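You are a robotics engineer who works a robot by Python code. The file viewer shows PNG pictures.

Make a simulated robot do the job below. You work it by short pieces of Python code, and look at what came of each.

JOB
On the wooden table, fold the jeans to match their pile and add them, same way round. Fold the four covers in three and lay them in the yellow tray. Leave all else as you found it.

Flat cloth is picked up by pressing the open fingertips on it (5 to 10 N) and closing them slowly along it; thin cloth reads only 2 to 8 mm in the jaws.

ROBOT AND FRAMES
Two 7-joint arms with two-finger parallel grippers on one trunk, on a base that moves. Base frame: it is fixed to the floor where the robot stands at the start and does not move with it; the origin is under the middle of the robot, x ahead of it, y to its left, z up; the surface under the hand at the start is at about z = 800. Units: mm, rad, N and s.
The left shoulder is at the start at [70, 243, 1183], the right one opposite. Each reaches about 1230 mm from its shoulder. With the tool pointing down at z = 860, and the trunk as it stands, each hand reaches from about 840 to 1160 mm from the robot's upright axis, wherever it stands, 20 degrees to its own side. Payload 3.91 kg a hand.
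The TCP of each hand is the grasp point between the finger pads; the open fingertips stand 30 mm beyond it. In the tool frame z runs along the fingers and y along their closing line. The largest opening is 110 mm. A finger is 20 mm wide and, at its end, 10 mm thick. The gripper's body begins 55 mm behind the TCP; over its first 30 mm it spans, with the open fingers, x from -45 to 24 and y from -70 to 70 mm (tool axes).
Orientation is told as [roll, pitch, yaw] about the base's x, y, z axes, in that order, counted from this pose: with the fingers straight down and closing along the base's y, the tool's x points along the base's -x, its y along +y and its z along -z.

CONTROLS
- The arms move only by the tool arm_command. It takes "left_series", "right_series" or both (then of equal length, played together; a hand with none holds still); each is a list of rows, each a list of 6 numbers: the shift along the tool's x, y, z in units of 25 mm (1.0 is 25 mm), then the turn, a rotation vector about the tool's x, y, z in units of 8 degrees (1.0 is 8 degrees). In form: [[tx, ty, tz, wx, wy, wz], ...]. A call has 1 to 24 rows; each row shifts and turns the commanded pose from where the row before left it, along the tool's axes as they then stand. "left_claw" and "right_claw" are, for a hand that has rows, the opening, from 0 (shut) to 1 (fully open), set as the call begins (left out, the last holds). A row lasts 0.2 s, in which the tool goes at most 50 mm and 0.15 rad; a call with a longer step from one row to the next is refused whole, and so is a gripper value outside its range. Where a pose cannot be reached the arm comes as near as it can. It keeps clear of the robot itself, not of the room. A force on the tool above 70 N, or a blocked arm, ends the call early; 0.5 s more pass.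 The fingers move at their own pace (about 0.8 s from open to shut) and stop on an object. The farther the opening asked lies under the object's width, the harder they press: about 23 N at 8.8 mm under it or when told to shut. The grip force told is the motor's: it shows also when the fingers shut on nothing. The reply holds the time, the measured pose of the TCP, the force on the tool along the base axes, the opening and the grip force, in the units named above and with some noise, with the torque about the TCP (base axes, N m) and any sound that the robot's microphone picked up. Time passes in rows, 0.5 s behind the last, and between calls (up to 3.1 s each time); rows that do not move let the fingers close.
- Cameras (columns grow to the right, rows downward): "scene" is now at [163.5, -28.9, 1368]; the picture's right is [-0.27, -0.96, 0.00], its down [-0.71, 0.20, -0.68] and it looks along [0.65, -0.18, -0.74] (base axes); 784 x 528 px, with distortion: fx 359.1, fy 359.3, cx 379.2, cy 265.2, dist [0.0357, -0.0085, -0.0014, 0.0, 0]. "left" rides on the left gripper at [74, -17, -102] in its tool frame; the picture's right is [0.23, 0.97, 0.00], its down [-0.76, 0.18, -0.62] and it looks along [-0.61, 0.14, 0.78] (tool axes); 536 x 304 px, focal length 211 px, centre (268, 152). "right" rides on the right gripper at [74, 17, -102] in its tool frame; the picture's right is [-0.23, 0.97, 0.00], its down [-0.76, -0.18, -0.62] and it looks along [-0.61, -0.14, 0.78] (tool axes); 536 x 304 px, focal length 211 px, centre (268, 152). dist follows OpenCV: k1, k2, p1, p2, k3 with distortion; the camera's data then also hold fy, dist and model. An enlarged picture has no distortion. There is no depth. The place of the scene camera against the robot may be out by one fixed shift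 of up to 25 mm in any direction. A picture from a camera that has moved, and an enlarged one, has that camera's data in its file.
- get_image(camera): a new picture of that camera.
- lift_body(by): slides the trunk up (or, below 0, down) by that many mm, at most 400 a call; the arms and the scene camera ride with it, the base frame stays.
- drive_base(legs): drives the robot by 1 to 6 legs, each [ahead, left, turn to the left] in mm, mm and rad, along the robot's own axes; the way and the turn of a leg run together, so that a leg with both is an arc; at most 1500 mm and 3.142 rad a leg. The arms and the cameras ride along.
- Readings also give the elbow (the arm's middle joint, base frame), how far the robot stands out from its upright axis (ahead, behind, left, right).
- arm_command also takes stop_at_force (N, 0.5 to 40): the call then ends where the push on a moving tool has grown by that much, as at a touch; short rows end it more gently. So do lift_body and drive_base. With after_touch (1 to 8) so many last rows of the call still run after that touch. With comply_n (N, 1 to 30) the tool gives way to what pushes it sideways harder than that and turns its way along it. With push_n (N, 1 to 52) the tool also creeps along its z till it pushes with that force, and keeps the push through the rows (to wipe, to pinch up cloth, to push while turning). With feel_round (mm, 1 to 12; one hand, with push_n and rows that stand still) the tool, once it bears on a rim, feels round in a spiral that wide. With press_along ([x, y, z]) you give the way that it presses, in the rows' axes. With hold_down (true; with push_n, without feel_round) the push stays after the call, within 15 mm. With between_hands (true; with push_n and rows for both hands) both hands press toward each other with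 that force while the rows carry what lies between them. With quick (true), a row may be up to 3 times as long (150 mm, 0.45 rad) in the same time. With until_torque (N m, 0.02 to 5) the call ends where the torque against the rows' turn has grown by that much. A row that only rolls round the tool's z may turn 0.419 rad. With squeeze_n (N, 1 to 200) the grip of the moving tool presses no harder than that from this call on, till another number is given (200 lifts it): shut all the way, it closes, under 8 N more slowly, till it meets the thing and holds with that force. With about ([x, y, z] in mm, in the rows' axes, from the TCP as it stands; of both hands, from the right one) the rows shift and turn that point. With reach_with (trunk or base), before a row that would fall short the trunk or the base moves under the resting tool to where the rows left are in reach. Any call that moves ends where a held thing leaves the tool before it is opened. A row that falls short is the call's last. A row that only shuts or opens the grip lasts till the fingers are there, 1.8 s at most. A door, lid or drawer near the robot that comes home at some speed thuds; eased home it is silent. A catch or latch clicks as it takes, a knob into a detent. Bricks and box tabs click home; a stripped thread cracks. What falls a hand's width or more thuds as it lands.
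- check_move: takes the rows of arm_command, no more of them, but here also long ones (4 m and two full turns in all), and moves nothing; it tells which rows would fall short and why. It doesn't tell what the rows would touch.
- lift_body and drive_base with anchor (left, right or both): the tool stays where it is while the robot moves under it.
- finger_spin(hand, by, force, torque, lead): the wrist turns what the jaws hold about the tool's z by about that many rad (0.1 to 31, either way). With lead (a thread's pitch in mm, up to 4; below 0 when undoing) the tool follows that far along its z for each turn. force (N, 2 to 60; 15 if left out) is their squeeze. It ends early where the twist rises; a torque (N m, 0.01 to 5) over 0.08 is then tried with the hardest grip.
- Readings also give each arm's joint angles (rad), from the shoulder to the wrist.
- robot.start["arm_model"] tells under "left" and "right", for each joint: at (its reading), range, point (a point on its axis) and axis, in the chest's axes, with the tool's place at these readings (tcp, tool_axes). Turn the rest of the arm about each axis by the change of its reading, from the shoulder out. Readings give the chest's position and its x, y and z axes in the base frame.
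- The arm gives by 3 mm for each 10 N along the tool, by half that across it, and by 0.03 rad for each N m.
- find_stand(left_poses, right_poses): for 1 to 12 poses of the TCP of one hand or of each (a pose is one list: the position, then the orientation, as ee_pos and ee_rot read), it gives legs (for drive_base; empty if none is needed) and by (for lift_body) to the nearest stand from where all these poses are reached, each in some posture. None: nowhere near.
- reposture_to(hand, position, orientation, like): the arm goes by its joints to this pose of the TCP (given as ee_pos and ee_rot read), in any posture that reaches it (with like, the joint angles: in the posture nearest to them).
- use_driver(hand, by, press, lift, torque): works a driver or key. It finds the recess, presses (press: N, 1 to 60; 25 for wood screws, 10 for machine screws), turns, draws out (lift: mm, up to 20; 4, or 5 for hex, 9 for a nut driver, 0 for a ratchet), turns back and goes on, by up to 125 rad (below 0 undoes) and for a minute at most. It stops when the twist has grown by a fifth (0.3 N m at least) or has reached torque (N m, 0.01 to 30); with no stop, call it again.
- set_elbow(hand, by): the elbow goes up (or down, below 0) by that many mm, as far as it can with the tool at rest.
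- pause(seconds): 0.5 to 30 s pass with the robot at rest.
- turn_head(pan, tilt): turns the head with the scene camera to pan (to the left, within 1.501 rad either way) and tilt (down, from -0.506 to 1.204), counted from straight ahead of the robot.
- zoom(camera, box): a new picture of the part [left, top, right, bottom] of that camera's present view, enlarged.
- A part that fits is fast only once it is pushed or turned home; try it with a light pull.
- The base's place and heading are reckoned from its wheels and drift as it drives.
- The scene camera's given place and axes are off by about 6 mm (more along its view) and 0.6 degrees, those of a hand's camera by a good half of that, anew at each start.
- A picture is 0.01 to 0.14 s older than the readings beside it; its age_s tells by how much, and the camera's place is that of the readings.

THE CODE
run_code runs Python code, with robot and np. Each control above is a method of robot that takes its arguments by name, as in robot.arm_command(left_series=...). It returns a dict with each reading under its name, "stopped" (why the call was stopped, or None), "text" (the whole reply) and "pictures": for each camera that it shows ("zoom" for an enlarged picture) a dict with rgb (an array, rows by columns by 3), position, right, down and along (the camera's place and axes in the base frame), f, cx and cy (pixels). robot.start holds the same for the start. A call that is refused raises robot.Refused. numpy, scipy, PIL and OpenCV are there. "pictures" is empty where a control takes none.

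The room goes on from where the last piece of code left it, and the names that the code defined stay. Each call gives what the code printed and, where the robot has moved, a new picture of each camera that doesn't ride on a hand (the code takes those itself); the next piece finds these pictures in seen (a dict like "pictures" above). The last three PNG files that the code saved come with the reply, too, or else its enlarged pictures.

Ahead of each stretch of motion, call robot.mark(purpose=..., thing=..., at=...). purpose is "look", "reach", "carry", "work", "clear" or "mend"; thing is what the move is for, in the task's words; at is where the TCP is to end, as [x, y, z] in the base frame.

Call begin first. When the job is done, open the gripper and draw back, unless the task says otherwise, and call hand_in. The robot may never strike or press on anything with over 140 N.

Request:
begin()

```text
The code runs in /workdir/runs/start0.
time: 0.0
left_ee_pos: [909.7, 2.0, 968.0]
left_ee_rot: [0.002, 0.0, 0.002]
left_wrist_force: [0.0, 0.0, 0.0]
left_wrist_torque: [0.0, 0.0, 0.0]
left_width: 110.0
left_gripper_force: 0.0
left_joint angles: [1.389, 0.339, -1.304, 1.346, 1.346, -1.724, 0.965]
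left_elbow: [585.0, 389.0, 1098.0]
right_ee_pos: [907.9, -244.0, 942.7]
right_ee_rot: [0.0, 0.0, 0.0]
right_wrist_force: [0.0, 0.0, 0.0]
right_wrist_torque: [0.0, 0.0, 0.0]
right_width: 110.0
right_gripper_force: 0.0
right_joint angles: [0.998, 0.48, -0.672, 1.459, 0.925, -2.025, 0.585]
right_elbow: [498.0, -472.0, 942.0]
trunk travel left (down, up): [-628.0, 312.0]
robot x, y, heading: [-1.0, 2.1, 0.001]
stands out: [980.0, 270.0, 480.0, 570.0]
chest position: [14.1, -1.4, 1182.0]
chest axes: [[0.9999, 0.0002, -0.0119], [-0.0001, 1.0, 0.0012], [0.0119, -0.0012, 0.9999]]
head pan, tilt: [-0.274, 0.817]
at 0 s; pictures: scene
```

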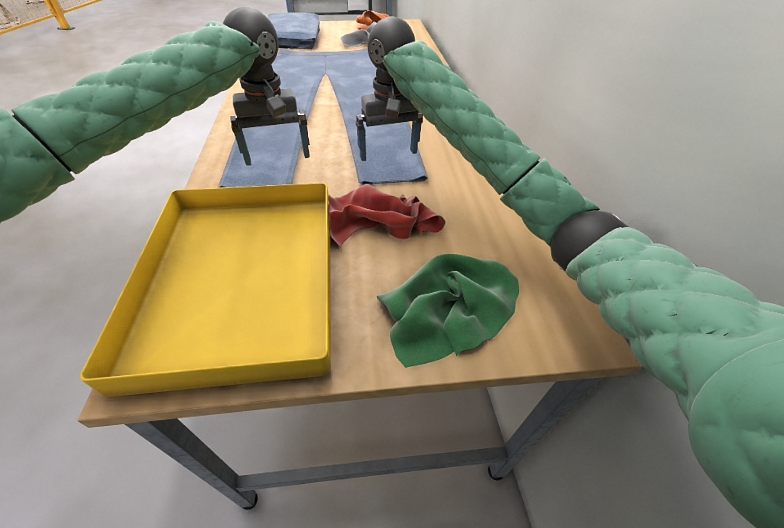

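```python
import numpy as np, cv2, json
from PIL import Image
print(robot.start.keys())
for k,v in robot.start.items():
    if k not in ('pictures','text'): print(k, v)
p=robot.start['pictures']['scene']
print({k:v for k,v in p.items() if k!='rgb'})
for c in ['left','right']:
    r=robot.get_image(camera=c)
    q=r['pictures'][c]
    print({k:v for k,v in q.items() if k!='rgb'})
    Image.fromarray(q['rgb']).resize((1072,608),Image.LANCZOS).save(f'{c}.png')
r=robot.zoom(camera='scene',box=[200,0,480,190])
Image.fromarray(r['pictures']['zoom']['rgb']).save('z.png')
print({k:v for k,v in r['pictures']['zoom'].items() if k!='rgb'})
```

```text
dict_keys(['stopped', 'text', 'time', 'left_ee_pos', 'left_ee_rot', 'left_wrist_force', 'left_wrist_torque', 'left_width', 'left_gripper_force', 'left_joint angles', 'left_elbow', 'right_ee_pos', 'right_ee_rot', 'right_wrist_force', 'right_wrist_torque', 'right_width', 'right_gripper_force', 'right_joint angles', 'right_elbow', 'trunk travel left (down, up)', 'robot x, y, heading', 'stands out', 'chest position', 'chest axes', 'head pan, tilt', 'pictures', 'arm_model'])
stopped None
time 0.0
left_ee_pos [909.7, 2.0, 968.0]
left_ee_rot [0.002, 0.0, 0.002]
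left_wrist_force [0.0, 0.0, 0.0]
left_wrist_torque [0.0, 0.0, 0.0]
left_width 110.0
left_gripper_force 0.0
left_joint angles [1.389, 0.339, -1.304, 1.346, 1.346, -1.724, 0.965]
left_elbow [585.0, 389.0, 1098.0]
right_ee_pos [907.9, -244.0, 942.7]
right_ee_rot [0.0, 0.0, 0.0]
right_wrist_force [0.0, 0.0, 0.0]
right_wrist_torque [0.0, 0.0, 0.0]
right_width 110.0
right_gripper_force 0.0
right_joint angles [0.998, 0.48, -0.672, 1.459, 0.925, -2.025, 0.585]
right_elbow [498.0, -472.0, 942.0]
trunk travel left (down, up) [-628.0, 312.0]
robot x, y, heading [-1.0, 2.1, 0.001]
stands out [980.0, 270.0, 480.0, 570.0]
chest position [14.1, -1.4, 1182.0]
chest axes [[0.9999, 0.0002, -0.0119], [-0.0001, 1.0, 0.0012], [0.0119, -0.0012, 0.9999]]
head pan, tilt [-0.274, 0.817]
arm_model {'left': {'at': [1.38876, 0.33929, -1.30306, 1.34547, 1.34513, -1.72421, 0.96569], 'range': [[-1.15192, 2.96706], [-0.40143, 2.56563], [-2.56563, 2.56563], [0.03491, 2.51327], [-2.86234, 2.86234], [-2.00713, 2.00713], [-3.00197, 3.00197]], 'point': [[55.9, 157.3, 1.3], [55.9, 243.9, 1.2], [206.7, 297.9, -24.8], [571.9, 390.0, -77.7], [692.0, 279.9, -58.6], [881.9, 4.4, -2.1], [883.2, 4.3, -57.1]], 'axis': [[0.0, -1.0, 0.0012], [0.1693, 0.0012, 0.9856], [-0.9294, -0.3326, 0.16], [-0.0765, -0.2507, -0.965], [-0.5596, 0.8118, -0.1665], [-0.8214, -0.5701, -0.0187], [-0.0233, 0.0008, 0.9997]], 'slides': [False, False, False, False, False, False, False], 'tcp': [886.4, 4.2, -192.0], 'tool_axes': [[-0.9997, -0.0015, -0.0233], [-0.0015, 1.0, -0.0008], [0.0233, -0.0008, -0.9997]]}, 'right': {'at': [0.99868, 0.47979, -0.67178, 1.45892, 0.92415, -2.02423, 0.58521], 'range': [[-1.15192, 2.96706], [-0.40143, 2.56563], [-2.56563, 2.56563], [0.03491, 2.51327], [-2.86234, 2.86234], [-2.00713, 2.00713], [-3.00197, 3.00197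]], 'point': [[55.9, -154.4, 1.6], [55.9, -241.1, 1.7], [177.8, -316.0, -74.6], [486.8, -470.5, -234.0], [629.9, -410.3, -180.9], [880.7, -241.4, -26.8], [882.0, -241.5, -81.8]], 'axis': [[0.0, -1.0, 0.0012], [-0.5314, -0.001, -0.8471], [0.7515, -0.4621, -0.4708], [0.0246, -0.6935, 0.72], [0.7391, 0.4976, 0.454], [0.5521, -0.8336, 0.0149], [0.0232, -0.0025, -0.9997]], 'slides': [False, False, False, False, False, False, False], 'tcp': [885.1, -241.9, -216.7], 'tool_axes': [[-0.9997, 0.0001, -0.0232], [0.0002, 1.0, -0.0025], [0.0232, -0.0025, -0.9997]]}}
{'position': array([ 163.5,  -28.9, 1368. ]), 'right': array([-0.2698, -0.9629,  0.002 ]), 'down': array([-0.71  ,  0.1975, -0.676 ]), 'along': array([ 0.6505, -0.1838, -0.7369]), 'f': 359.1, 'cx': 379.2, 'cy': 265.2, 'fy': 359.3, 'dist': array([ 0.0357, -0.0085, -0.0014,  0.    ,  0.    ]), 'model': 'radial', 'age_s': 0.046}
{'position': array([ 835.6,  -15.5, 1070.3]), 'right': array([-0.2306,  0.9731,  0.0019]), 'down': array([0.7611, 0.1792, 0.6234]), 'along': array([ 0.6063,  0.1453, -0.7819]), 'f': 210.6, 'cx': 268.0, 'cy': 152.0, 'age_s': 0.054}
{'position': array([ 833.9, -227.1, 1044.7]), 'right': array([ 0.2251,  0.9743, -0.    ]), 'down': array([ 0.7622, -0.176 ,  0.6229]), 'along': array([ 0.6069, -0.1403, -0.7823]), 'f': 210.6, 'cx': 268.0, 'cy': 152.0, 'age_s': 0.025}
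{'position': array([ 163.5,  -28.9, 1368. ]), 'right': array([-0.2698, -0.9629,  0.002 ]), 'down': array([-0.71  ,  0.1975, -0.676 ]), 'along': array([ 0.6505, -0.1838, -0.7369]), 'f': 1013.7, 'cx': 500.6, 'cy': 735.1, 'age_s': 0.046}
at 0 s; pictures: left.png, right.png, z.png
```

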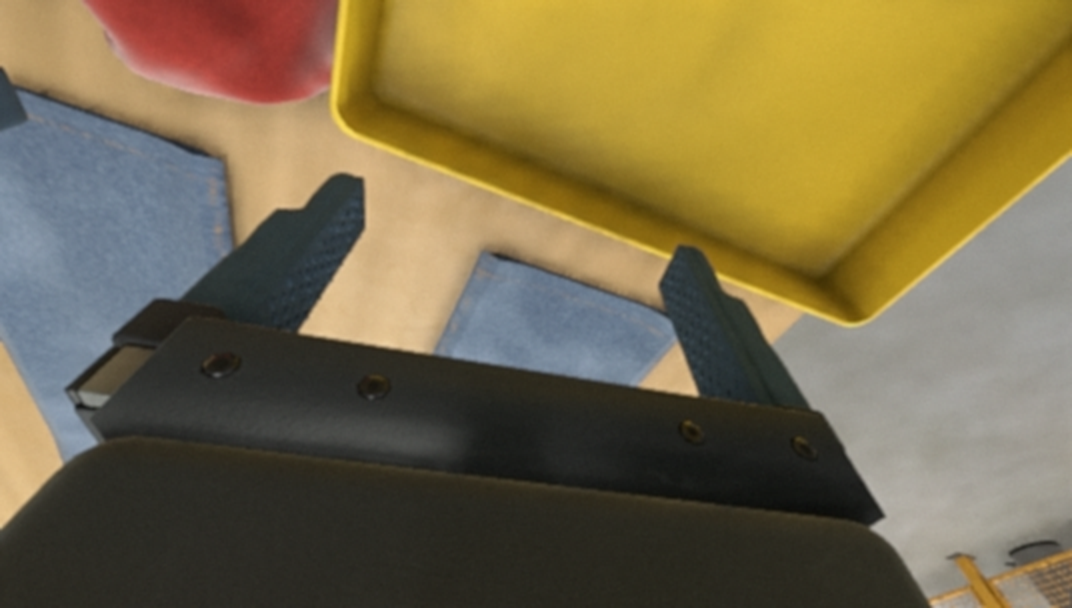

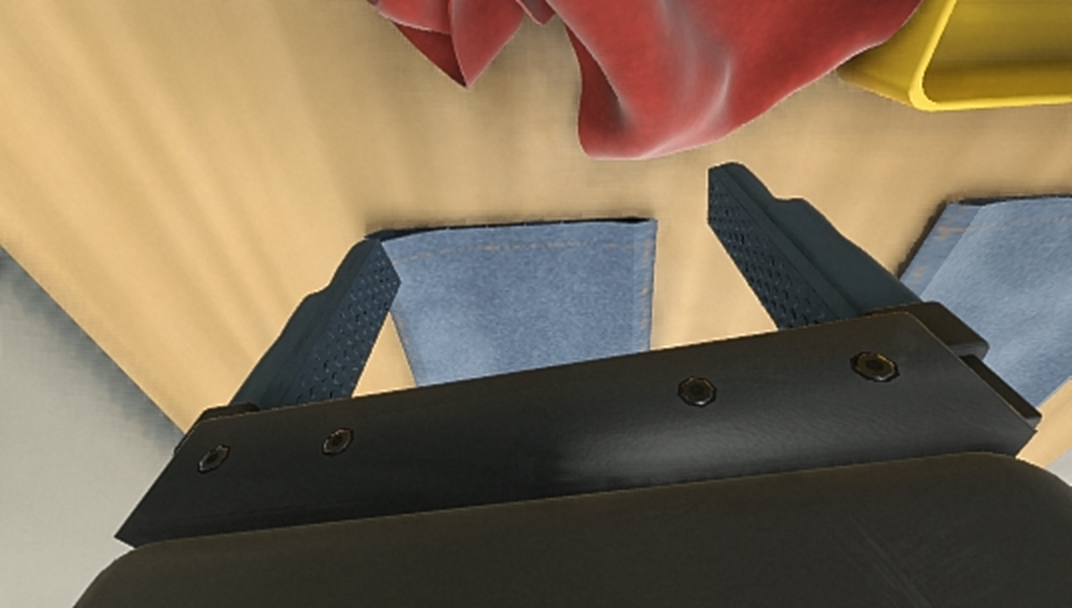

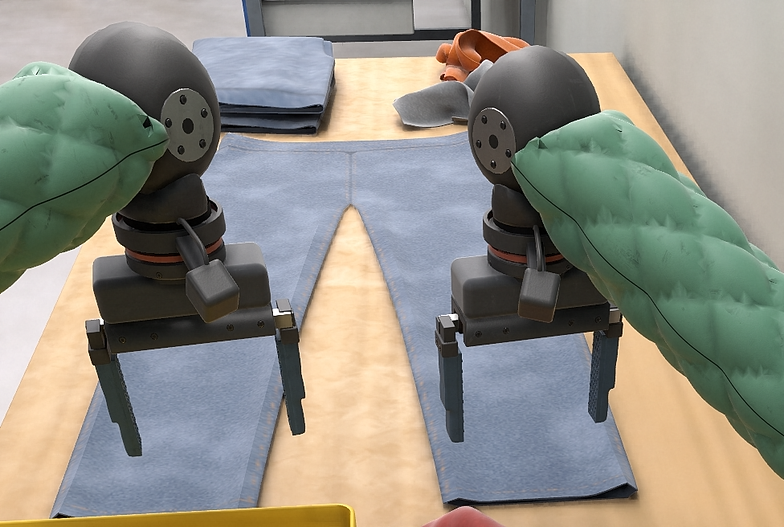

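```python
import numpy as np, cv2
from PIL import Image, ImageDraw
from scipy.spatial.transform import Rotation as Rot
def ray(p,uv):
    uv=np.atleast_2d(np.array(uv,float))
    fx=p['f']; fy=p.get('fy',fx)
    if 'dist' in p and p['dist'] is not None:
        K=np.array([[fx,0,p['cx']],[0,fy,p['cy']],[0,0,1]])
        n=cv2.undistortPoints(uv.reshape(-1,1,2),K,np.array(p['dist'],float)).reshape(-1,2)
    else:
        n=np.stack([(uv[:,0]-p['cx'])/fx,(uv[:,1]-p['cy'])/fy],1)
    d=n[:,:1]*np.array(p['right'])+n[:,1:]*np.array(p['down'])+np.array(p['along'])
    return d
def hit(p,uv,z=800):
    d=ray(p,uv); o=np.array(p['position'],float)
    t=(z-o[2])/d[:,2]
    return o+d*t[:,None]
def proj(p,X):
    X=np.atleast_2d(np.array(X,float))-np.array(p['position'])
    M=np.linalg.inv(np.stack([p['right'],p['down'],p['along']],1))
    c=X@M.T
    x=c[:,0]/c[:,2]; y=c[:,1]/c[:,2]
    if 'dist' in p and p['dist'] is not None:
        k1,k2,p1,p2,k3=p['dist']; r2=x*x+y*y
        r2c=np.minimum(r2,2.5)
        f=1+k1*r2c+k2*r2c**2+k3*r2c**3
        x,y=x*f+2*p1*x*y+p2*(r2+2*x*x), y*f+p1*(r2+2*y*y)+2*p2*x*y
    u=x*p['f']+p['cx']; v=y*p.get('fy',p['f'])+p['cy']
    u[c[:,2]<=1]=-1e4
    return np.stack([u,v],1)
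def topview(p,x0,x1,y0,y1,z=800,s=1.0,grid=100,name=None):
    # image: up = +x, left=+y
    H=int((x1-x0)*s); W=int((y1-y0)*s)
    xs=x1-(np.arange(H)+.5)/s; ys=y1-(np.arange(W)+.5)/s
    XX,YY=np.meshgrid(xs,ys,indexing='ij')
    uv=proj(p,np.stack([XX.ravel(),YY.ravel(),np.full(XX.size,z)],1))
    im=cv2.remap(p['rgb'],uv[:,0].reshape(H,W).astype(np.float32),uv[:,1].reshape(H,W).astype(np.float32),cv2.INTER_CUBIC)
    im=np.ascontiguousarray(im)
    if grid:
        ov=im.copy()
        for x in range(int(np.ceil(x0/grid))*grid,int(x1)+1,grid):
            r=int((x1-x)*s); cv2.line(ov,(0,r),(W,r),(255,255,255),1); cv2.putText(im,str(x),(2,r-2),0,0.4,(0,0,255),1);cv2.putText(ov,str(x),(2,r-2),0,0.4,(0,0,255),1)
        for y in range(int(np.ceil(y0/grid))*grid,int(y1)+1,grid):
            c=int((y1-y)*s); cv2.line(ov,(c,0),(c,H),(255,255,255),1); cv2.putText(im,str(y),(c+2,12),0,0.4,(0,0,255),1);cv2.putText(ov,str(y),(c+2,12),0,0.4,(0,0,255),1)
        im=cv2.addWeighted(im,0.7,ov,0.3,0)
    if name: Image.fromarray(im).save(name)
    return im
p0=robot.get_image(camera='scene')['pictures']['scene']
topview(p0,200,2800,-1000,500,z=800,s=0.5,name='top.png')
print(hit(p0,[[79,420],[645,367]]))
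z=robot.zoom(camera='scene',box=[250,0,400,70])['pictures']['zoom']
Image.fromarray(z['rgb']).save('z.png')
z2=robot.zoom(camera='scene',box=[310,160,540,380])['pictures']['zoom']
Image.fromarray(z2['rgb']).save('z2.png')
```

```text
[[ 480.28982706  351.89346381  800.        ]
 [ 320.85553816 -538.35772519  800.        ]]
at 0 s; pictures: top.png, z.png, z2.png
```

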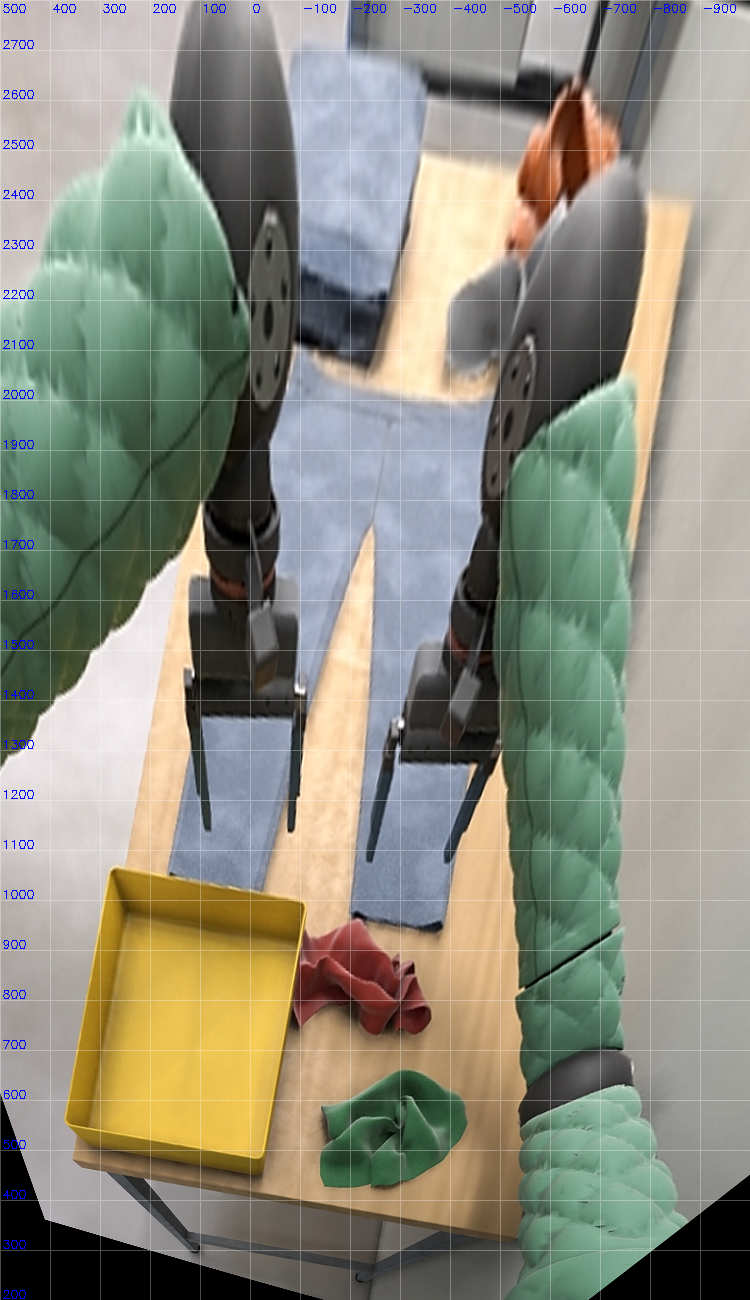

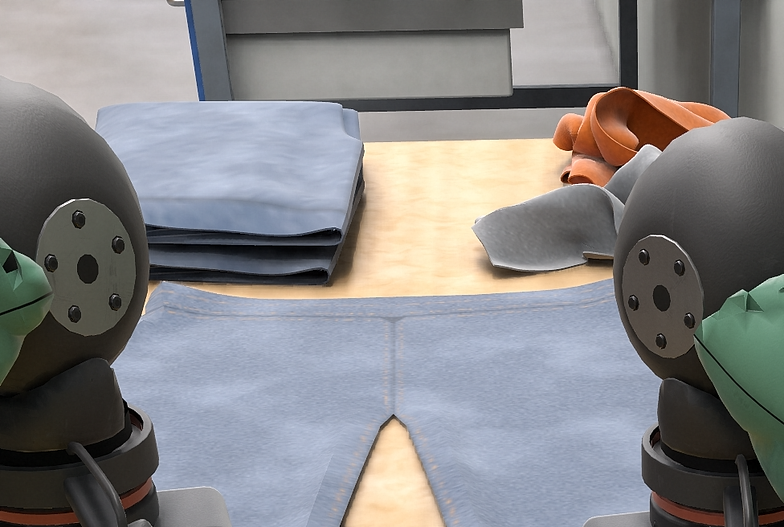

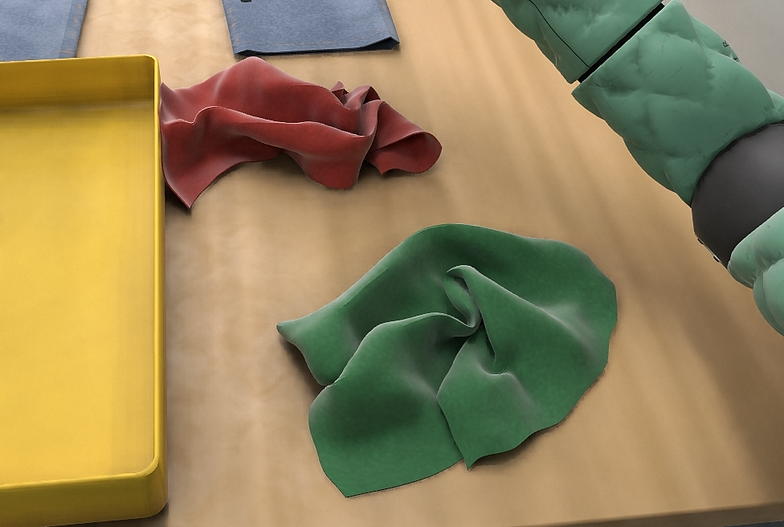

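```python
AM=robot.start['arm_model']
def rotm(a,t):
    a=np.array(a,float); a/=np.linalg.norm(a); return Rot.from_rotvec(a*t).as_matrix()
def fk(hand,q):
    m=AM[hand]; R=np.eye(3); t=np.zeros(3); pts=[]; axs=[]
    for i in range(7):
        p=np.array(m['point'][i]); a=np.array(m['axis'][i])
        pts.append(R@p+t); axs.append(R@a)
        Ri=rotm(a,q[i]-m['at'][i]); ti=p-Ri@p
        t=R@ti+t; R=R@Ri
    return R@np.array(m['tcp'])+t, R@np.array(m['tool_axes']).T, np.array(pts), np.array(axs)
R0=np.diag([-1.,1,-1])
def rpy2R(r): return Rot.from_euler('xyz',r).as_matrix()@R0
def R2rpy(R): return Rot.from_matrix(R@R0.T).as_euler('xyz')
def ik(hand,P,R,q0,it=80):
    m=AM[hand]; rg=np.array(m['range']); q=np.clip(np.array(q0,float),rg[:,0]+.03,rg[:,1]-.03)
    for k in range(it):
        p,Rr,pts,axs=fk(hand,q)
        e=np.r_[(P-p)/500,Rot.from_matrix(R@Rr.T).as_rotvec()]
        if np.linalg.norm(e)<2e-3: return q,True
        J=np.vstack([np.cross(axs,p-pts).T/500,axs.T])
        free=np.ones(7,bool)
        for _ in range(3):
            Jf=J*free
            dq=Jf.T@np.linalg.solve(Jf@Jf.T+2e-3*np.eye(6),e)
            bad=((q+dq<rg[:,0]+.03)&(q<=rg[:,0]+.0301))|((q+dq>rg[:,1]-.03)&(q>=rg[:,1]-.0301))
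            if not bad.any(): break
            free&=~bad
        n=np.abs(dq).max()
        if n>.3: dq*=.3/n
        q=np.clip(q+dq,rg[:,0]+.03,rg[:,1]-.03)
    return q,False
for h in ['left','right']:
    print(h,fk(h,[0,0,0,0,0,0,0])[2].round(), fk(h,[0,0,0,0,0,0,0])[0].round())
for lift in [0,100,200,300]:
    print('lift',lift)
    for y in [100,-100,-250,-450]:
        s='';q=AM['right']['at']
        out=[]
        for x in range(1150,250,-50):
            qq,ok=ik('right',np.array([x-14,y,830-1182-lift]),R0,q)
            if ok: q=qq; out.append(x)
        print(y,out[:1],out[-1:],np.round(q,2),fk('right',q)[2][3].round())
r=robot.check_move(right_series=[[2,0,0,0,0,0]]*10)
print(r['text'])
```

```text
left [[ 5.600e+01  1.570e+02  1.000e+00]
 [ 5.600e+01  2.440e+02  1.000e+00]
 [ 5.800e+01  2.440e+02 -1.610e+02]
 [ 9.900e+01  2.430e+02 -5.390e+02]
 [ 6.400e+01  2.430e+02 -6.990e+02]
 [ 6.800e+01  2.430e+02 -1.039e+03]
 [ 6.900e+01  2.420e+02 -1.094e+03]] [   71.   242. -1229.]
right [[   56.  -154.     2.]
 [   56.  -241.     2.]
 [   58.  -241.  -160.]
 [   99.  -242.  -539.]
 [   64.  -242.  -699.]
 [   68.  -242. -1038.]
 [   69.  -242. -1093.]] [   71.  -242. -1228.]
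lift 0
100 [1000] [300] [ 0.86  0.24 -1.51  2.41  1.   -1.98  2.03] [ 466. -331. -341.]
-100 [1050] [450] [ 0.62  0.68 -1.01  2.42  1.   -1.98  1.42] [ 334. -556. -341.]
-250 [1100] [450] [ 0.27  0.89 -0.56  2.47  1.   -1.96  1.08] [ 185. -649. -331.]
-450 [1050] [400] [-0.29  1.87 -0.34  2.45  1.26 -0.96  0.97] [ 130. -762.  134.]
lift 100
100 [1000] [300] [ 0.58  0.3  -1.47  2.31  0.69 -1.98  1.77] [ 355. -365. -433.]
-100 [1050] [350] [ 0.21  0.65 -0.96  2.48  0.6  -1.98  1.27] [ 178. -544. -431.]
-250 [1050] [400] [ 0.09  0.95 -0.66  2.45  0.79 -1.75  1.05] [ 118. -668. -327.]
-450 [1050] [300] [-0.41  1.8  -0.56  2.48  0.83 -0.85  1.18] [ 125. -772.   85.]
lift 200
100 [950] [300] [ 0.21  0.3  -1.26  2.18  0.33 -1.94  1.38] [ 185. -367. -510.]
-100 [1000] [300] [ 0.05  0.69 -1.03  2.39  0.4  -1.78  1.22] [ 102. -560. -435.]
-250 [1000] [300] [-0.14  1.01 -0.79  2.44  0.53 -1.53  1.1 ] [  43. -684. -310.]
-450 [1000] [300] [-0.46  1.51 -0.53  2.33  0.74 -0.98  1.04] [  62. -780.  -60.]
lift 300
100 [900] [300] [ 0.14  0.32 -1.26  2.01  0.25 -1.75  1.31] [ 149. -379. -514.]
-100 [950] [300] [-0.01  0.67 -1.05  2.21  0.32 -1.6   1.16] [  75. -554. -441.]
-250 [1000] [300] [-0.16  0.94 -0.85  2.25  0.44 -1.39  1.05] [  30. -662. -339.]
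-450 [950] [300] [-0.41  1.28 -0.6   2.16  0.66 -1.    0.9 ] [  17. -754. -169.]
right hand would fall short: row 9, 10 (row 9: joint 4 at its end (1 is at the shoulder); short by 6.0 mm and 0.0 rad; the last pose is in reach with the trunk moved by 200.0 mm; with reach_with the robot looks for a place from which the rows are in reach)
at 0 s; pictures: scene
```

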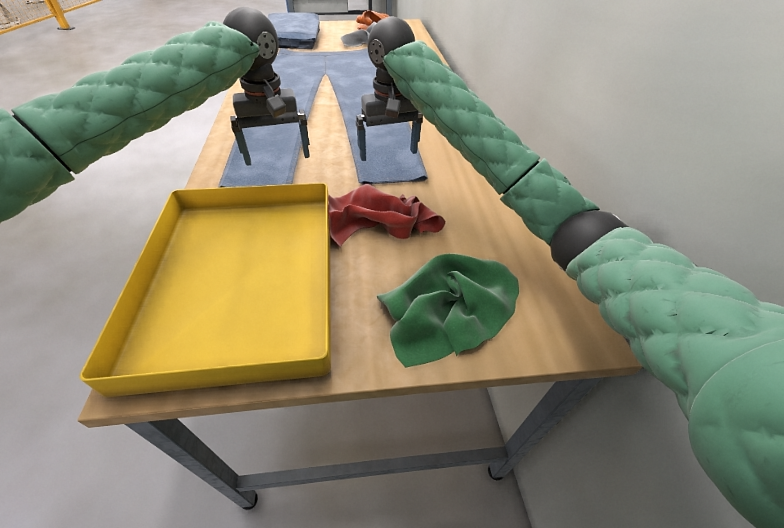

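```python
S={}
def upd(r):
    for k,v in r.items():
        if k not in('pictures','text'): S[k]=v
    return r
upd(robot.start)
robot.mark(purpose='look',thing='floor beside the wooden table',at=[910,2,1168])
r=upd(robot.lift_body(by=200)); print(r['text'])
r=upd(robot.turn_head(pan=0.85,tilt=0.7)); print(r['text'])
```

```text
time: 3.1
left_ee_pos: [910.2, 2.1, 1166.7]
left_ee_rot: [0.003, 0.002, 0.002]
left_wrist_force: [0.3, 0.1, 0.3]
left_wrist_torque: [-0.01, 0.05, 0.0]
left_width: 110.0
left_gripper_force: 0.1
left_joint angles: [1.386, 0.342, -1.304, 1.351, 1.346, -1.726, 0.969]
left_elbow: [584.0, 390.0, 1297.0]
right_ee_pos: [908.4, -244.6, 1141.4]
right_ee_rot: [0.0, 0.002, 0.0]
right_wrist_force: [0.0, -0.1, -0.2]
right_wrist_torque: [0.02, -0.01, 0.0]
right_width: 110.0
right_gripper_force: 0.0
right_joint angles: [0.993, 0.48, -0.668, 1.464, 0.923, -2.026, 0.586]
right_elbow: [497.0, -472.0, 1140.0]
trunk travel left (down, up): [-828.0, 112.0]
robot x, y, heading: [-1.0, 2.1, 0.001]
stands out: [980.0, 270.0, 480.0, 570.0]
chest position: [16.9, -1.7, 1382.4]
chest axes: [[0.9999, 0.0002, -0.0122], [-0.0002, 1.0, 0.0012], [0.0122, -0.0012, 0.9999]]
head pan, tilt: [-0.274, 0.817]
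time: 4.8
left_ee_pos: [909.6, 2.0, 1167.5]
left_ee_rot: [0.003, 0.002, 0.002]
left_wrist_force: [0.1, 0.0, 0.1]
left_wrist_torque: [0.0, 0.01, 0.0]
left_width: 110.0
left_gripper_force: 0.2
left_joint angles: [1.388, 0.342, -1.304, 1.353, 1.346, -1.726, 0.97]
left_elbow: [584.0, 390.0, 1298.0]
right_ee_pos: [907.7, -244.7, 1142.3]
right_ee_rot: [0.0, 0.002, 0.0]
right_wrist_force: [-0.1, 0.2, 0.1]
right_wrist_torque: [-0.02, -0.03, 0.0]
right_width: 110.0
right_gripper_force: 0.1
right_joint angles: [0.993, 0.482, -0.668, 1.466, 0.925, -2.028, 0.586]
right_elbow: [496.0, -472.0, 1140.0]
trunk travel left (down, up): [-828.0, 112.0]
robot x, y, heading: [-1.0, 2.1, 0.001]
stands out: [980.0, 270.0, 480.0, 570.0]
chest position: [16.6, -1.6, 1382.5]
chest axes: [[0.9999, 0.0002, -0.012], [-0.0001, 1.0, 0.0012], [0.012, -0.0012, 0.9999]]
head pan, tilt: [0.85, 0.702]
at 5 s; pictures: scene
```

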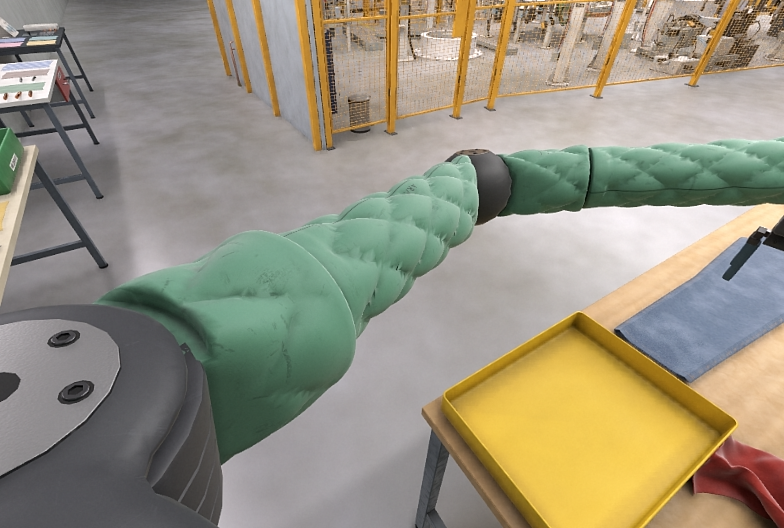

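```python
p1=seen['scene']
print({k:v for k,v in p1.items() if k!='rgb'})
topview(p1,-1200,3200,-600,3400,z=0,s=0.22,grid=500,name='floor.png')
print(hit(p1,[[104,267],[100,197],[97,143],[318,149],[391,134]],0))
print(hit(p1,[[38,146],[0,305],[422,408],[757,207],[515,527]],800))
# tray rim triangulation
def tri(ps,uvs):
    A=np.zeros((3,3));b=np.zeros(3);L=[]
    for p,uv in zip(ps,uvs):
        d=ray(p,uv)[0];d/=np.linalg.norm(d);M=np.eye(3)-np.outer(d,d);A+=M;b+=M@np.array(p['position']);L.append((M,np.array(p['position'])))
    X=np.linalg.solve(A,b)
    return X,[round(float(np.linalg.norm(M@(X-o))),1) for M,o in L]
print(tri([p0,p1],[[79,420],[422,408]]))
print(tri([p0,p1],[[174,191],[580,312]]))
print(tri([p0,p1],[[326,184],[737,422]]))
print(tri([p0,p1],[[81,376],[443,394]]))
```

```text
{'position': array([ 140.5,   79.6, 1581. ]), 'right': array([ 0.7514, -0.6598, -0.0098]), 'down': array([-0.4349, -0.4841, -0.7593]), 'along': array([ 0.4962,  0.5748, -0.6507]), 'f': 359.1, 'cx': 379.2, 'cy': 265.2, 'fy': 359.3, 'dist': array([ 0.0357, -0.0085, -0.0014,  0.    ,  0.    ]), 'model': 'radial', 'age_s': 0.039}
[[-3.57966921e+01  2.68913713e+03  0.00000000e+00]
 [ 1.52024880e+02  3.75411621e+03  0.00000000e+00]
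 [ 3.93693859e+02  5.10326325e+03  0.00000000e+00]
 [ 2.12633163e+03  3.36791817e+03  0.00000000e+00]
 [ 2.99805973e+03  3.14915423e+03  2.27373675e-13]]
[[  24.78196208 2714.36494678  800.        ]
 [-208.20799161 1374.47875034  800.        ]
 [ 479.33944777  329.64854497  800.        ]
 [2059.35128348   44.52846481  800.        ]
 [ 442.58989897   68.24065526  800.        ]]
(array([449.9358724 , 311.02483429, 860.37766586]), [3.1, 3.1])
(array([901.15039628, 214.82562642, 905.09165501]), [5.8, 5.8])
(array([ 867.74866922, -105.20582261,  887.80239401]), [6.3, 6.3])
(array([478.24331006, 285.01017339, 918.08110875]), [2.3, 2.3])
at 5 s; pictures: floor.png
```

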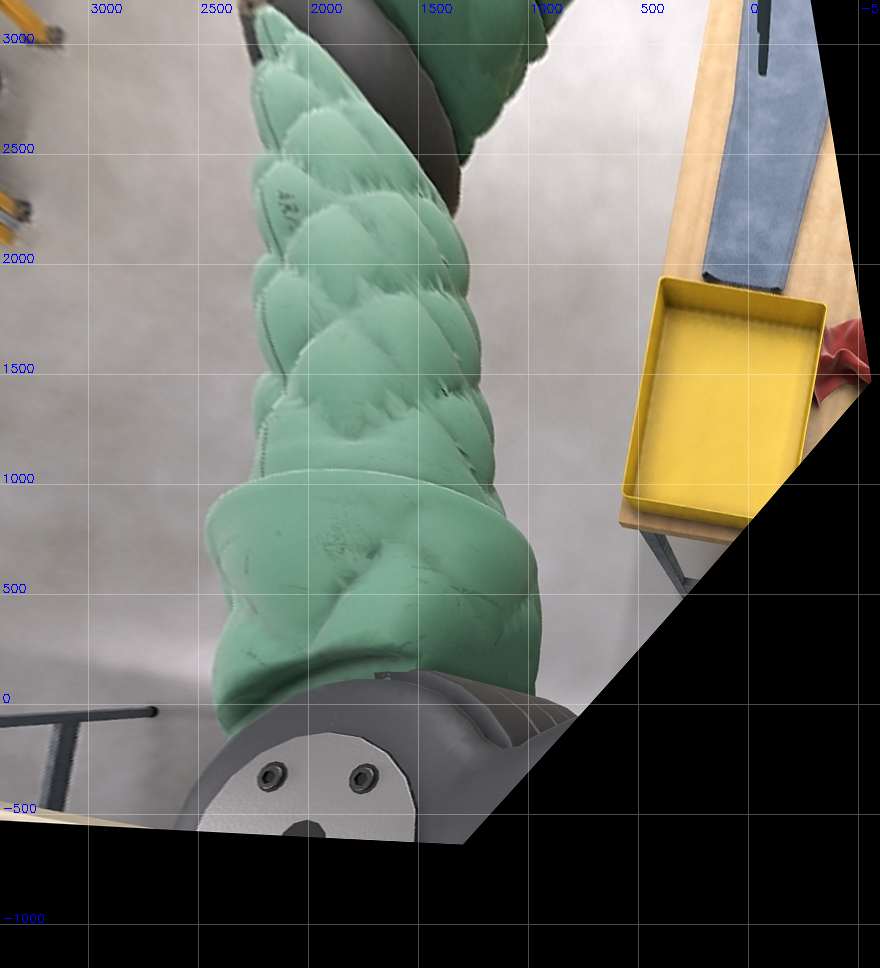

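```python
TH=np.radians(-100.2); ORG=np.array([480.,338,0])
RW=Rot.from_euler('z',TH).as_matrix()
def W2B(P): return np.array(P,float)@RW.T+ORG
def B2W(P): return (np.array(P,float)-ORG)@RW
def camW(p):
    q=dict(p); q['position']=B2W(p['position'])
    for k in('right','down','along'): q[k]=np.array(p[k])@RW
    return q
def baseW():
    x,y,h=S['robot x, y, heading']; P=B2W([x,y,0]); return np.array([P[0],P[1],h-TH])
def leg(a,b):
    d=np.array(b[:2])-np.array(a[:2]); c,s=np.cos(a[2]),np.sin(a[2])
    dx,dy=c*d[0]+s*d[1],-s*d[0]+c*d[1]; t=b[2]-a[2]
    if abs(t)<1e-6: return [float(dx),float(dy),0.]
    V=np.array([[np.sin(t),-(1-np.cos(t))],[1-np.cos(t),np.sin(t)]])/t
    v=np.linalg.solve(V,[dx,dy]); return [float(v[0]),float(v[1]),float(t)]
def sim(a,legs):
    a=np.array(a,float); out=[]
    for l in legs:
        for i in range(100):
            h=a[2]+l[2]/200;c,s=np.cos(h),np.sin(h)
            a=a+np.array([c*l[0]-s*l[1],s*l[0]+c*l[1],l[2]])/100
            if i%20==19: out.append(a.copy())
    return np.array(out)
a=baseW(); print(a)
wp=[a,[-200,-430,a[2]],[-560,50,a[2]-0.45],[-560,700,0.45],[-440,1300,0]]
legs=[leg(wp[i],wp[i+1]) for i in range(len(wp)-1)]
print(np.round(legs,2)); 
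for P in sim(a,legs): print(P.round(2), round(np.hypot(max(0,-P[0]),max(0,-P[1]))))
# height check with hand cameras
pl=robot.get_image(camera='left')['pictures']['left']; pr=robot.get_image(camera='right')['pictures']['right']
Image.fromarray(np.vstack([pl['rgb'],pr['rgb']])).resize((1072,1216),Image.LANCZOS).save('h.png')
```

```text
[ 415.76906481 -413.91532316    1.74981991]
[[ 9.3820e+01  6.0879e+02  0.0000e+00]
 [ 4.6688e+02  3.8492e+02 -4.5000e-01]
 [ 5.1420e+02  4.2950e+02 -8.5000e-01]
 [ 2.5297e+02  5.6284e+02 -4.5000e-01]]
[ 292.62 -417.13    1.75] 417
[ 169.46 -420.35    1.75] 420
[  46.31 -423.57    1.75] 424
[ -76.85 -426.78    1.75] 434
[-200.   -430.      1.75] 474
[-288.74 -347.78    1.66] 452
[-369.73 -257.91    1.57] 451
[-442.32 -161.13    1.48] 471
[-505.91  -58.21    1.39] 509
[-560.    50.     1.3] 560
[-604.62  176.18    1.13] 605
[-627.26  308.08    0.96] 627
[-627.26  441.92    0.79] 627
[-604.62  573.83    0.62] 605
[-5.6e+02  7.0e+02  4.5e-01] 560
[-5.5785e+02  8.2336e+02  3.6000e-01] 558
[-5.4463e+02  9.4602e+02  2.7000e-01] 545
[-5.2043e+02  1.0670e+03  1.8000e-01] 520
[-4.85460e+02  1.18531e+03  9.00000e-02] 485
[-440. 1300.    0.] 440
at 5 s; pictures: h.png
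```

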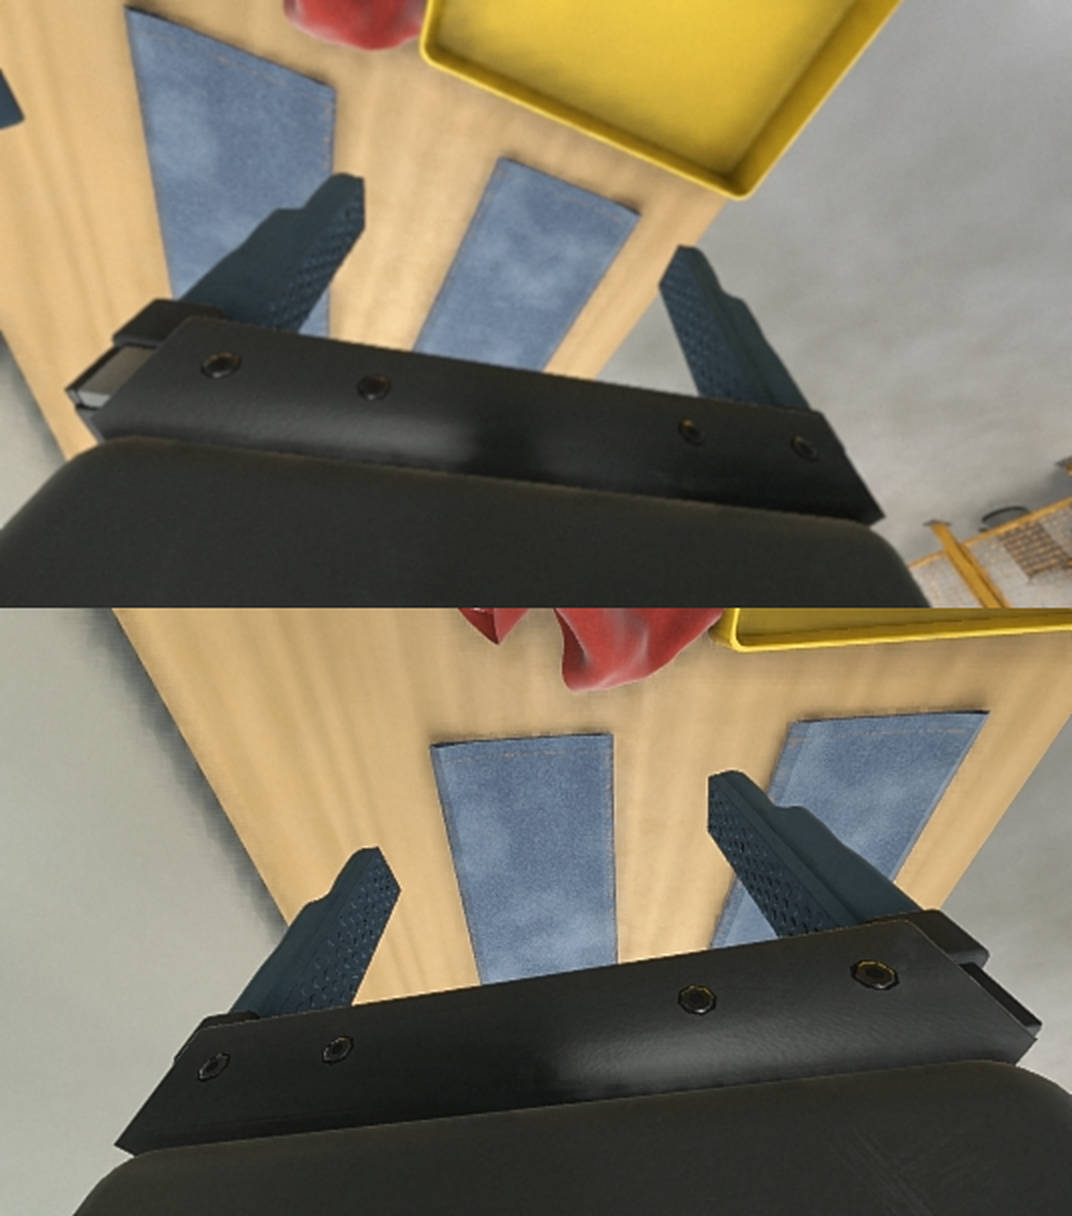

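```python
def h2(u,v,second=False): return [(u+.5)/2-.5,((v-608 if second else v)+.5)/2-.5]
pairs=[((126,7),(431,746)),((335,90),(611,733)),((502,157),(791,722)),((640,212),(989,712)),((741,199),None),((422,55),(735,648))]
for a_,b_ in pairs:
    if b_: print(tri([pl,pr],[h2(*a_),h2(*b_,True)]))
l0=None
print(hit(p0,[[360,184],[427,180]],800), hit(p1,[[614,332],[688,383]],800))
```

```text
(array([ 940.52150868, -358.74783227,  815.94301843]), [3.4, 3.4])
(array([ 967.49918892, -183.78282497,  817.24429715]), [2.9, 2.9])
(array([996.48569203, -13.60445336, 813.99695393]), [2.1, 2.1])
(array([1017.30523018,  148.74962002,  834.39661997]), [0.5, 0.5])
(array([908.60333797, -92.22993568, 874.89850849]), [1.5, 1.5])
[[ 964.87138245 -200.80815278  800.        ]
 [ 933.84598483 -381.5797353   800.        ]] [[1023.49722503  138.60276264  800.        ]
 [ 994.95904654  -37.8929016   800.        ]]
at 5 s; pictures: none, as the robot has not moved
```

```python
def mark(purpose,thing,atW): robot.mark(purpose=purpose,thing=thing,at=[float(v) for v in W2B(atW)])
mark('reach','jeans',[470,1300,1167])
r=upd(robot.drive_base(legs=legs)); print(r['text'])
print(baseW())
r=upd(robot.turn_head(pan=0.0,tilt=0.92))
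```

```text
time: 26.9
left_ee_pos: [1641.2, -392.0, 1168.2]
left_ee_rot: [0.004, 0.002, -1.789]
left_wrist_force: [0.1, -0.1, 0.4]
left_wrist_torque: [0.02, 0.01, 0.0]
left_width: 110.0
left_gripper_force: 0.0
left_joint angles: [1.388, 0.342, -1.302, 1.353, 1.346, -1.726, 0.97]
left_elbow: [2091.0, -159.0, 1298.0]
right_ee_pos: [1401.0, -336.9, 1142.8]
right_ee_rot: [0.002, 0.002, -1.789]
right_wrist_force: [0.0, 0.0, -0.1]
right_wrist_torque: [0.0, 0.01, 0.0]
right_width: 110.0
right_gripper_force: 0.0
right_joint angles: [0.993, 0.482, -0.667, 1.466, 0.925, -2.028, 0.586]
right_elbow: [1268.0, 114.0, 1140.0]
trunk travel left (down, up): [-828.0, 112.0]
robot x, y, heading: [1840.4, 494.9, -1.789]
stands out: [980.0, 270.0, 480.0, 570.0]
chest position: [1831.6, 480.4, 1382.5]
chest axes: [[-0.2169, -0.9761, -0.0118], [0.9762, -0.2169, 0.0017], [-0.0042, -0.0112, 0.9999]]
head pan, tilt: [0.85, 0.702]
cut short: leg 3
[-3.95326372e+02  1.31111511e+03 -4.01800895e-02]
at 28 s; pictures: scene
```

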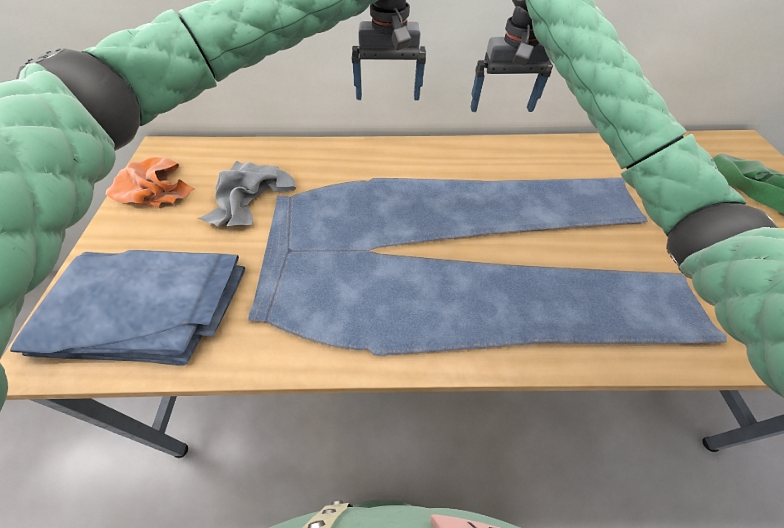

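```python
print(r['text'])
p2=camW(seen['scene'])
print({k:v for k,v in p2.items() if k!='rgb'})
topview(p2,-100,1000,300,2200,z=805,s=0.75,name='top.png')
z=robot.zoom(camera='scene',box=[0,225,270,385])['pictures']['zoom']; Image.fromarray(z['rgb']).save('z.png')
z=robot.zoom(camera='scene',box=[130,240,265,380])['pictures']['zoom']; Image.fromarray(z['rgb']).save('z2.png')
```

```text
time: 28.4
left_ee_pos: [1641.7, -392.4, 1167.9]
left_ee_rot: [0.004, 0.002, -1.789]
left_wrist_force: [0.0, -0.1, 0.3]
left_wrist_torque: [0.02, 0.0, 0.0]
left_width: 110.0
left_gripper_force: 0.1
left_joint angles: [1.388, 0.342, -1.302, 1.353, 1.346, -1.726, 0.97]
left_elbow: [2091.0, -159.0, 1298.0]
right_ee_pos: [1401.0, -336.7, 1142.8]
right_ee_rot: [0.0, 0.002, -1.789]
right_wrist_force: [-0.1, 0.2, -0.1]
right_wrist_torque: [-0.01, -0.02, 0.01]
right_width: 110.0
right_gripper_force: 0.2
right_joint angles: [0.993, 0.482, -0.667, 1.468, 0.925, -2.028, 0.586]
right_elbow: [1268.0, 114.0, 1140.0]
trunk travel left (down, up): [-828.0, 112.0]
robot x, y, heading: [1840.2, 495.1, -1.789]
stands out: [980.0, 270.0, 480.0, 570.0]
chest position: [1831.9, 480.2, 1382.5]
chest axes: [[-0.217, -0.9761, -0.012], [0.9762, -0.217, 0.0012], [-0.0038, -0.0114, 0.9999]]
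head pan, tilt: [0.002, 0.922]
{'position': array([-234.29708045, 1299.34491883, 1558.4       ]), 'right': array([-0.03936774, -0.99926419, -0.0012    ]), 'down': array([-0.80303033,  0.03240777, -0.5951    ]), 'along': array([ 0.5946735 , -0.02244716, -0.8036    ]), 'f': 359.1, 'cx': 379.2, 'cy': 265.2, 'fy': 359.3, 'dist': array([ 0.0357, -0.0085, -0.0014,  0.    ,  0.    ]), 'model': 'radial', 'age_s': 0.027}
at 28 s; pictures: top.png, z.png, z2.png
```

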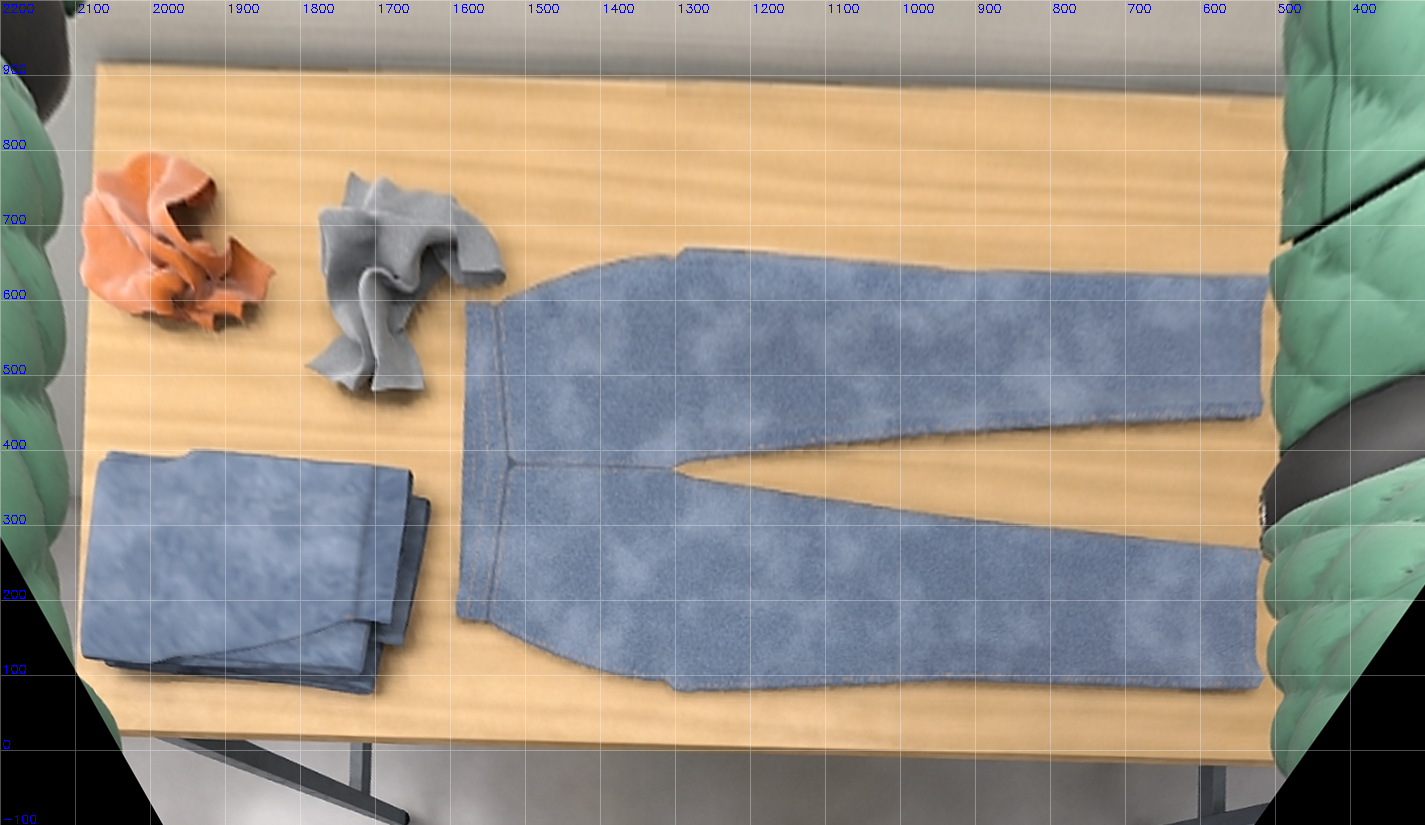

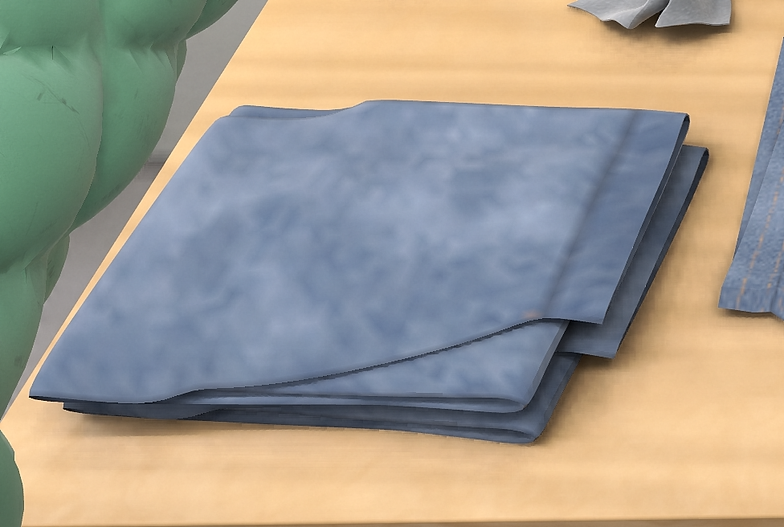

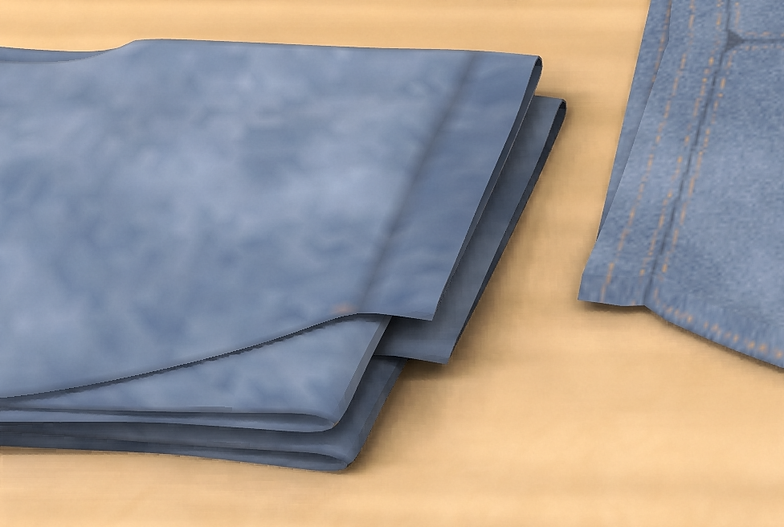

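```python
def zoom(box,name,cam='scene',gamma=1.0):
    z=robot.zoom(camera=cam,box=box)['pictures']['zoom']
    im=z['rgb']
    if gamma!=1: im=(255*(im/255.)**gamma).astype(np.uint8)
    Image.fromarray(im).resize((int(im.shape[1]*1.5),int(im.shape[0]*1.5)),Image.LANCZOS).save(name)
    return camW(z)
zoom([0,315,100,382],'z.png',gamma=0.6)
zoom([110,310,220,382],'z2.png',gamma=0.6)
zoom([50,230,170,300],'z3.png',gamma=0.8)
```

```text
at 28 s; pictures: z.png, z2.png, z3.png
```

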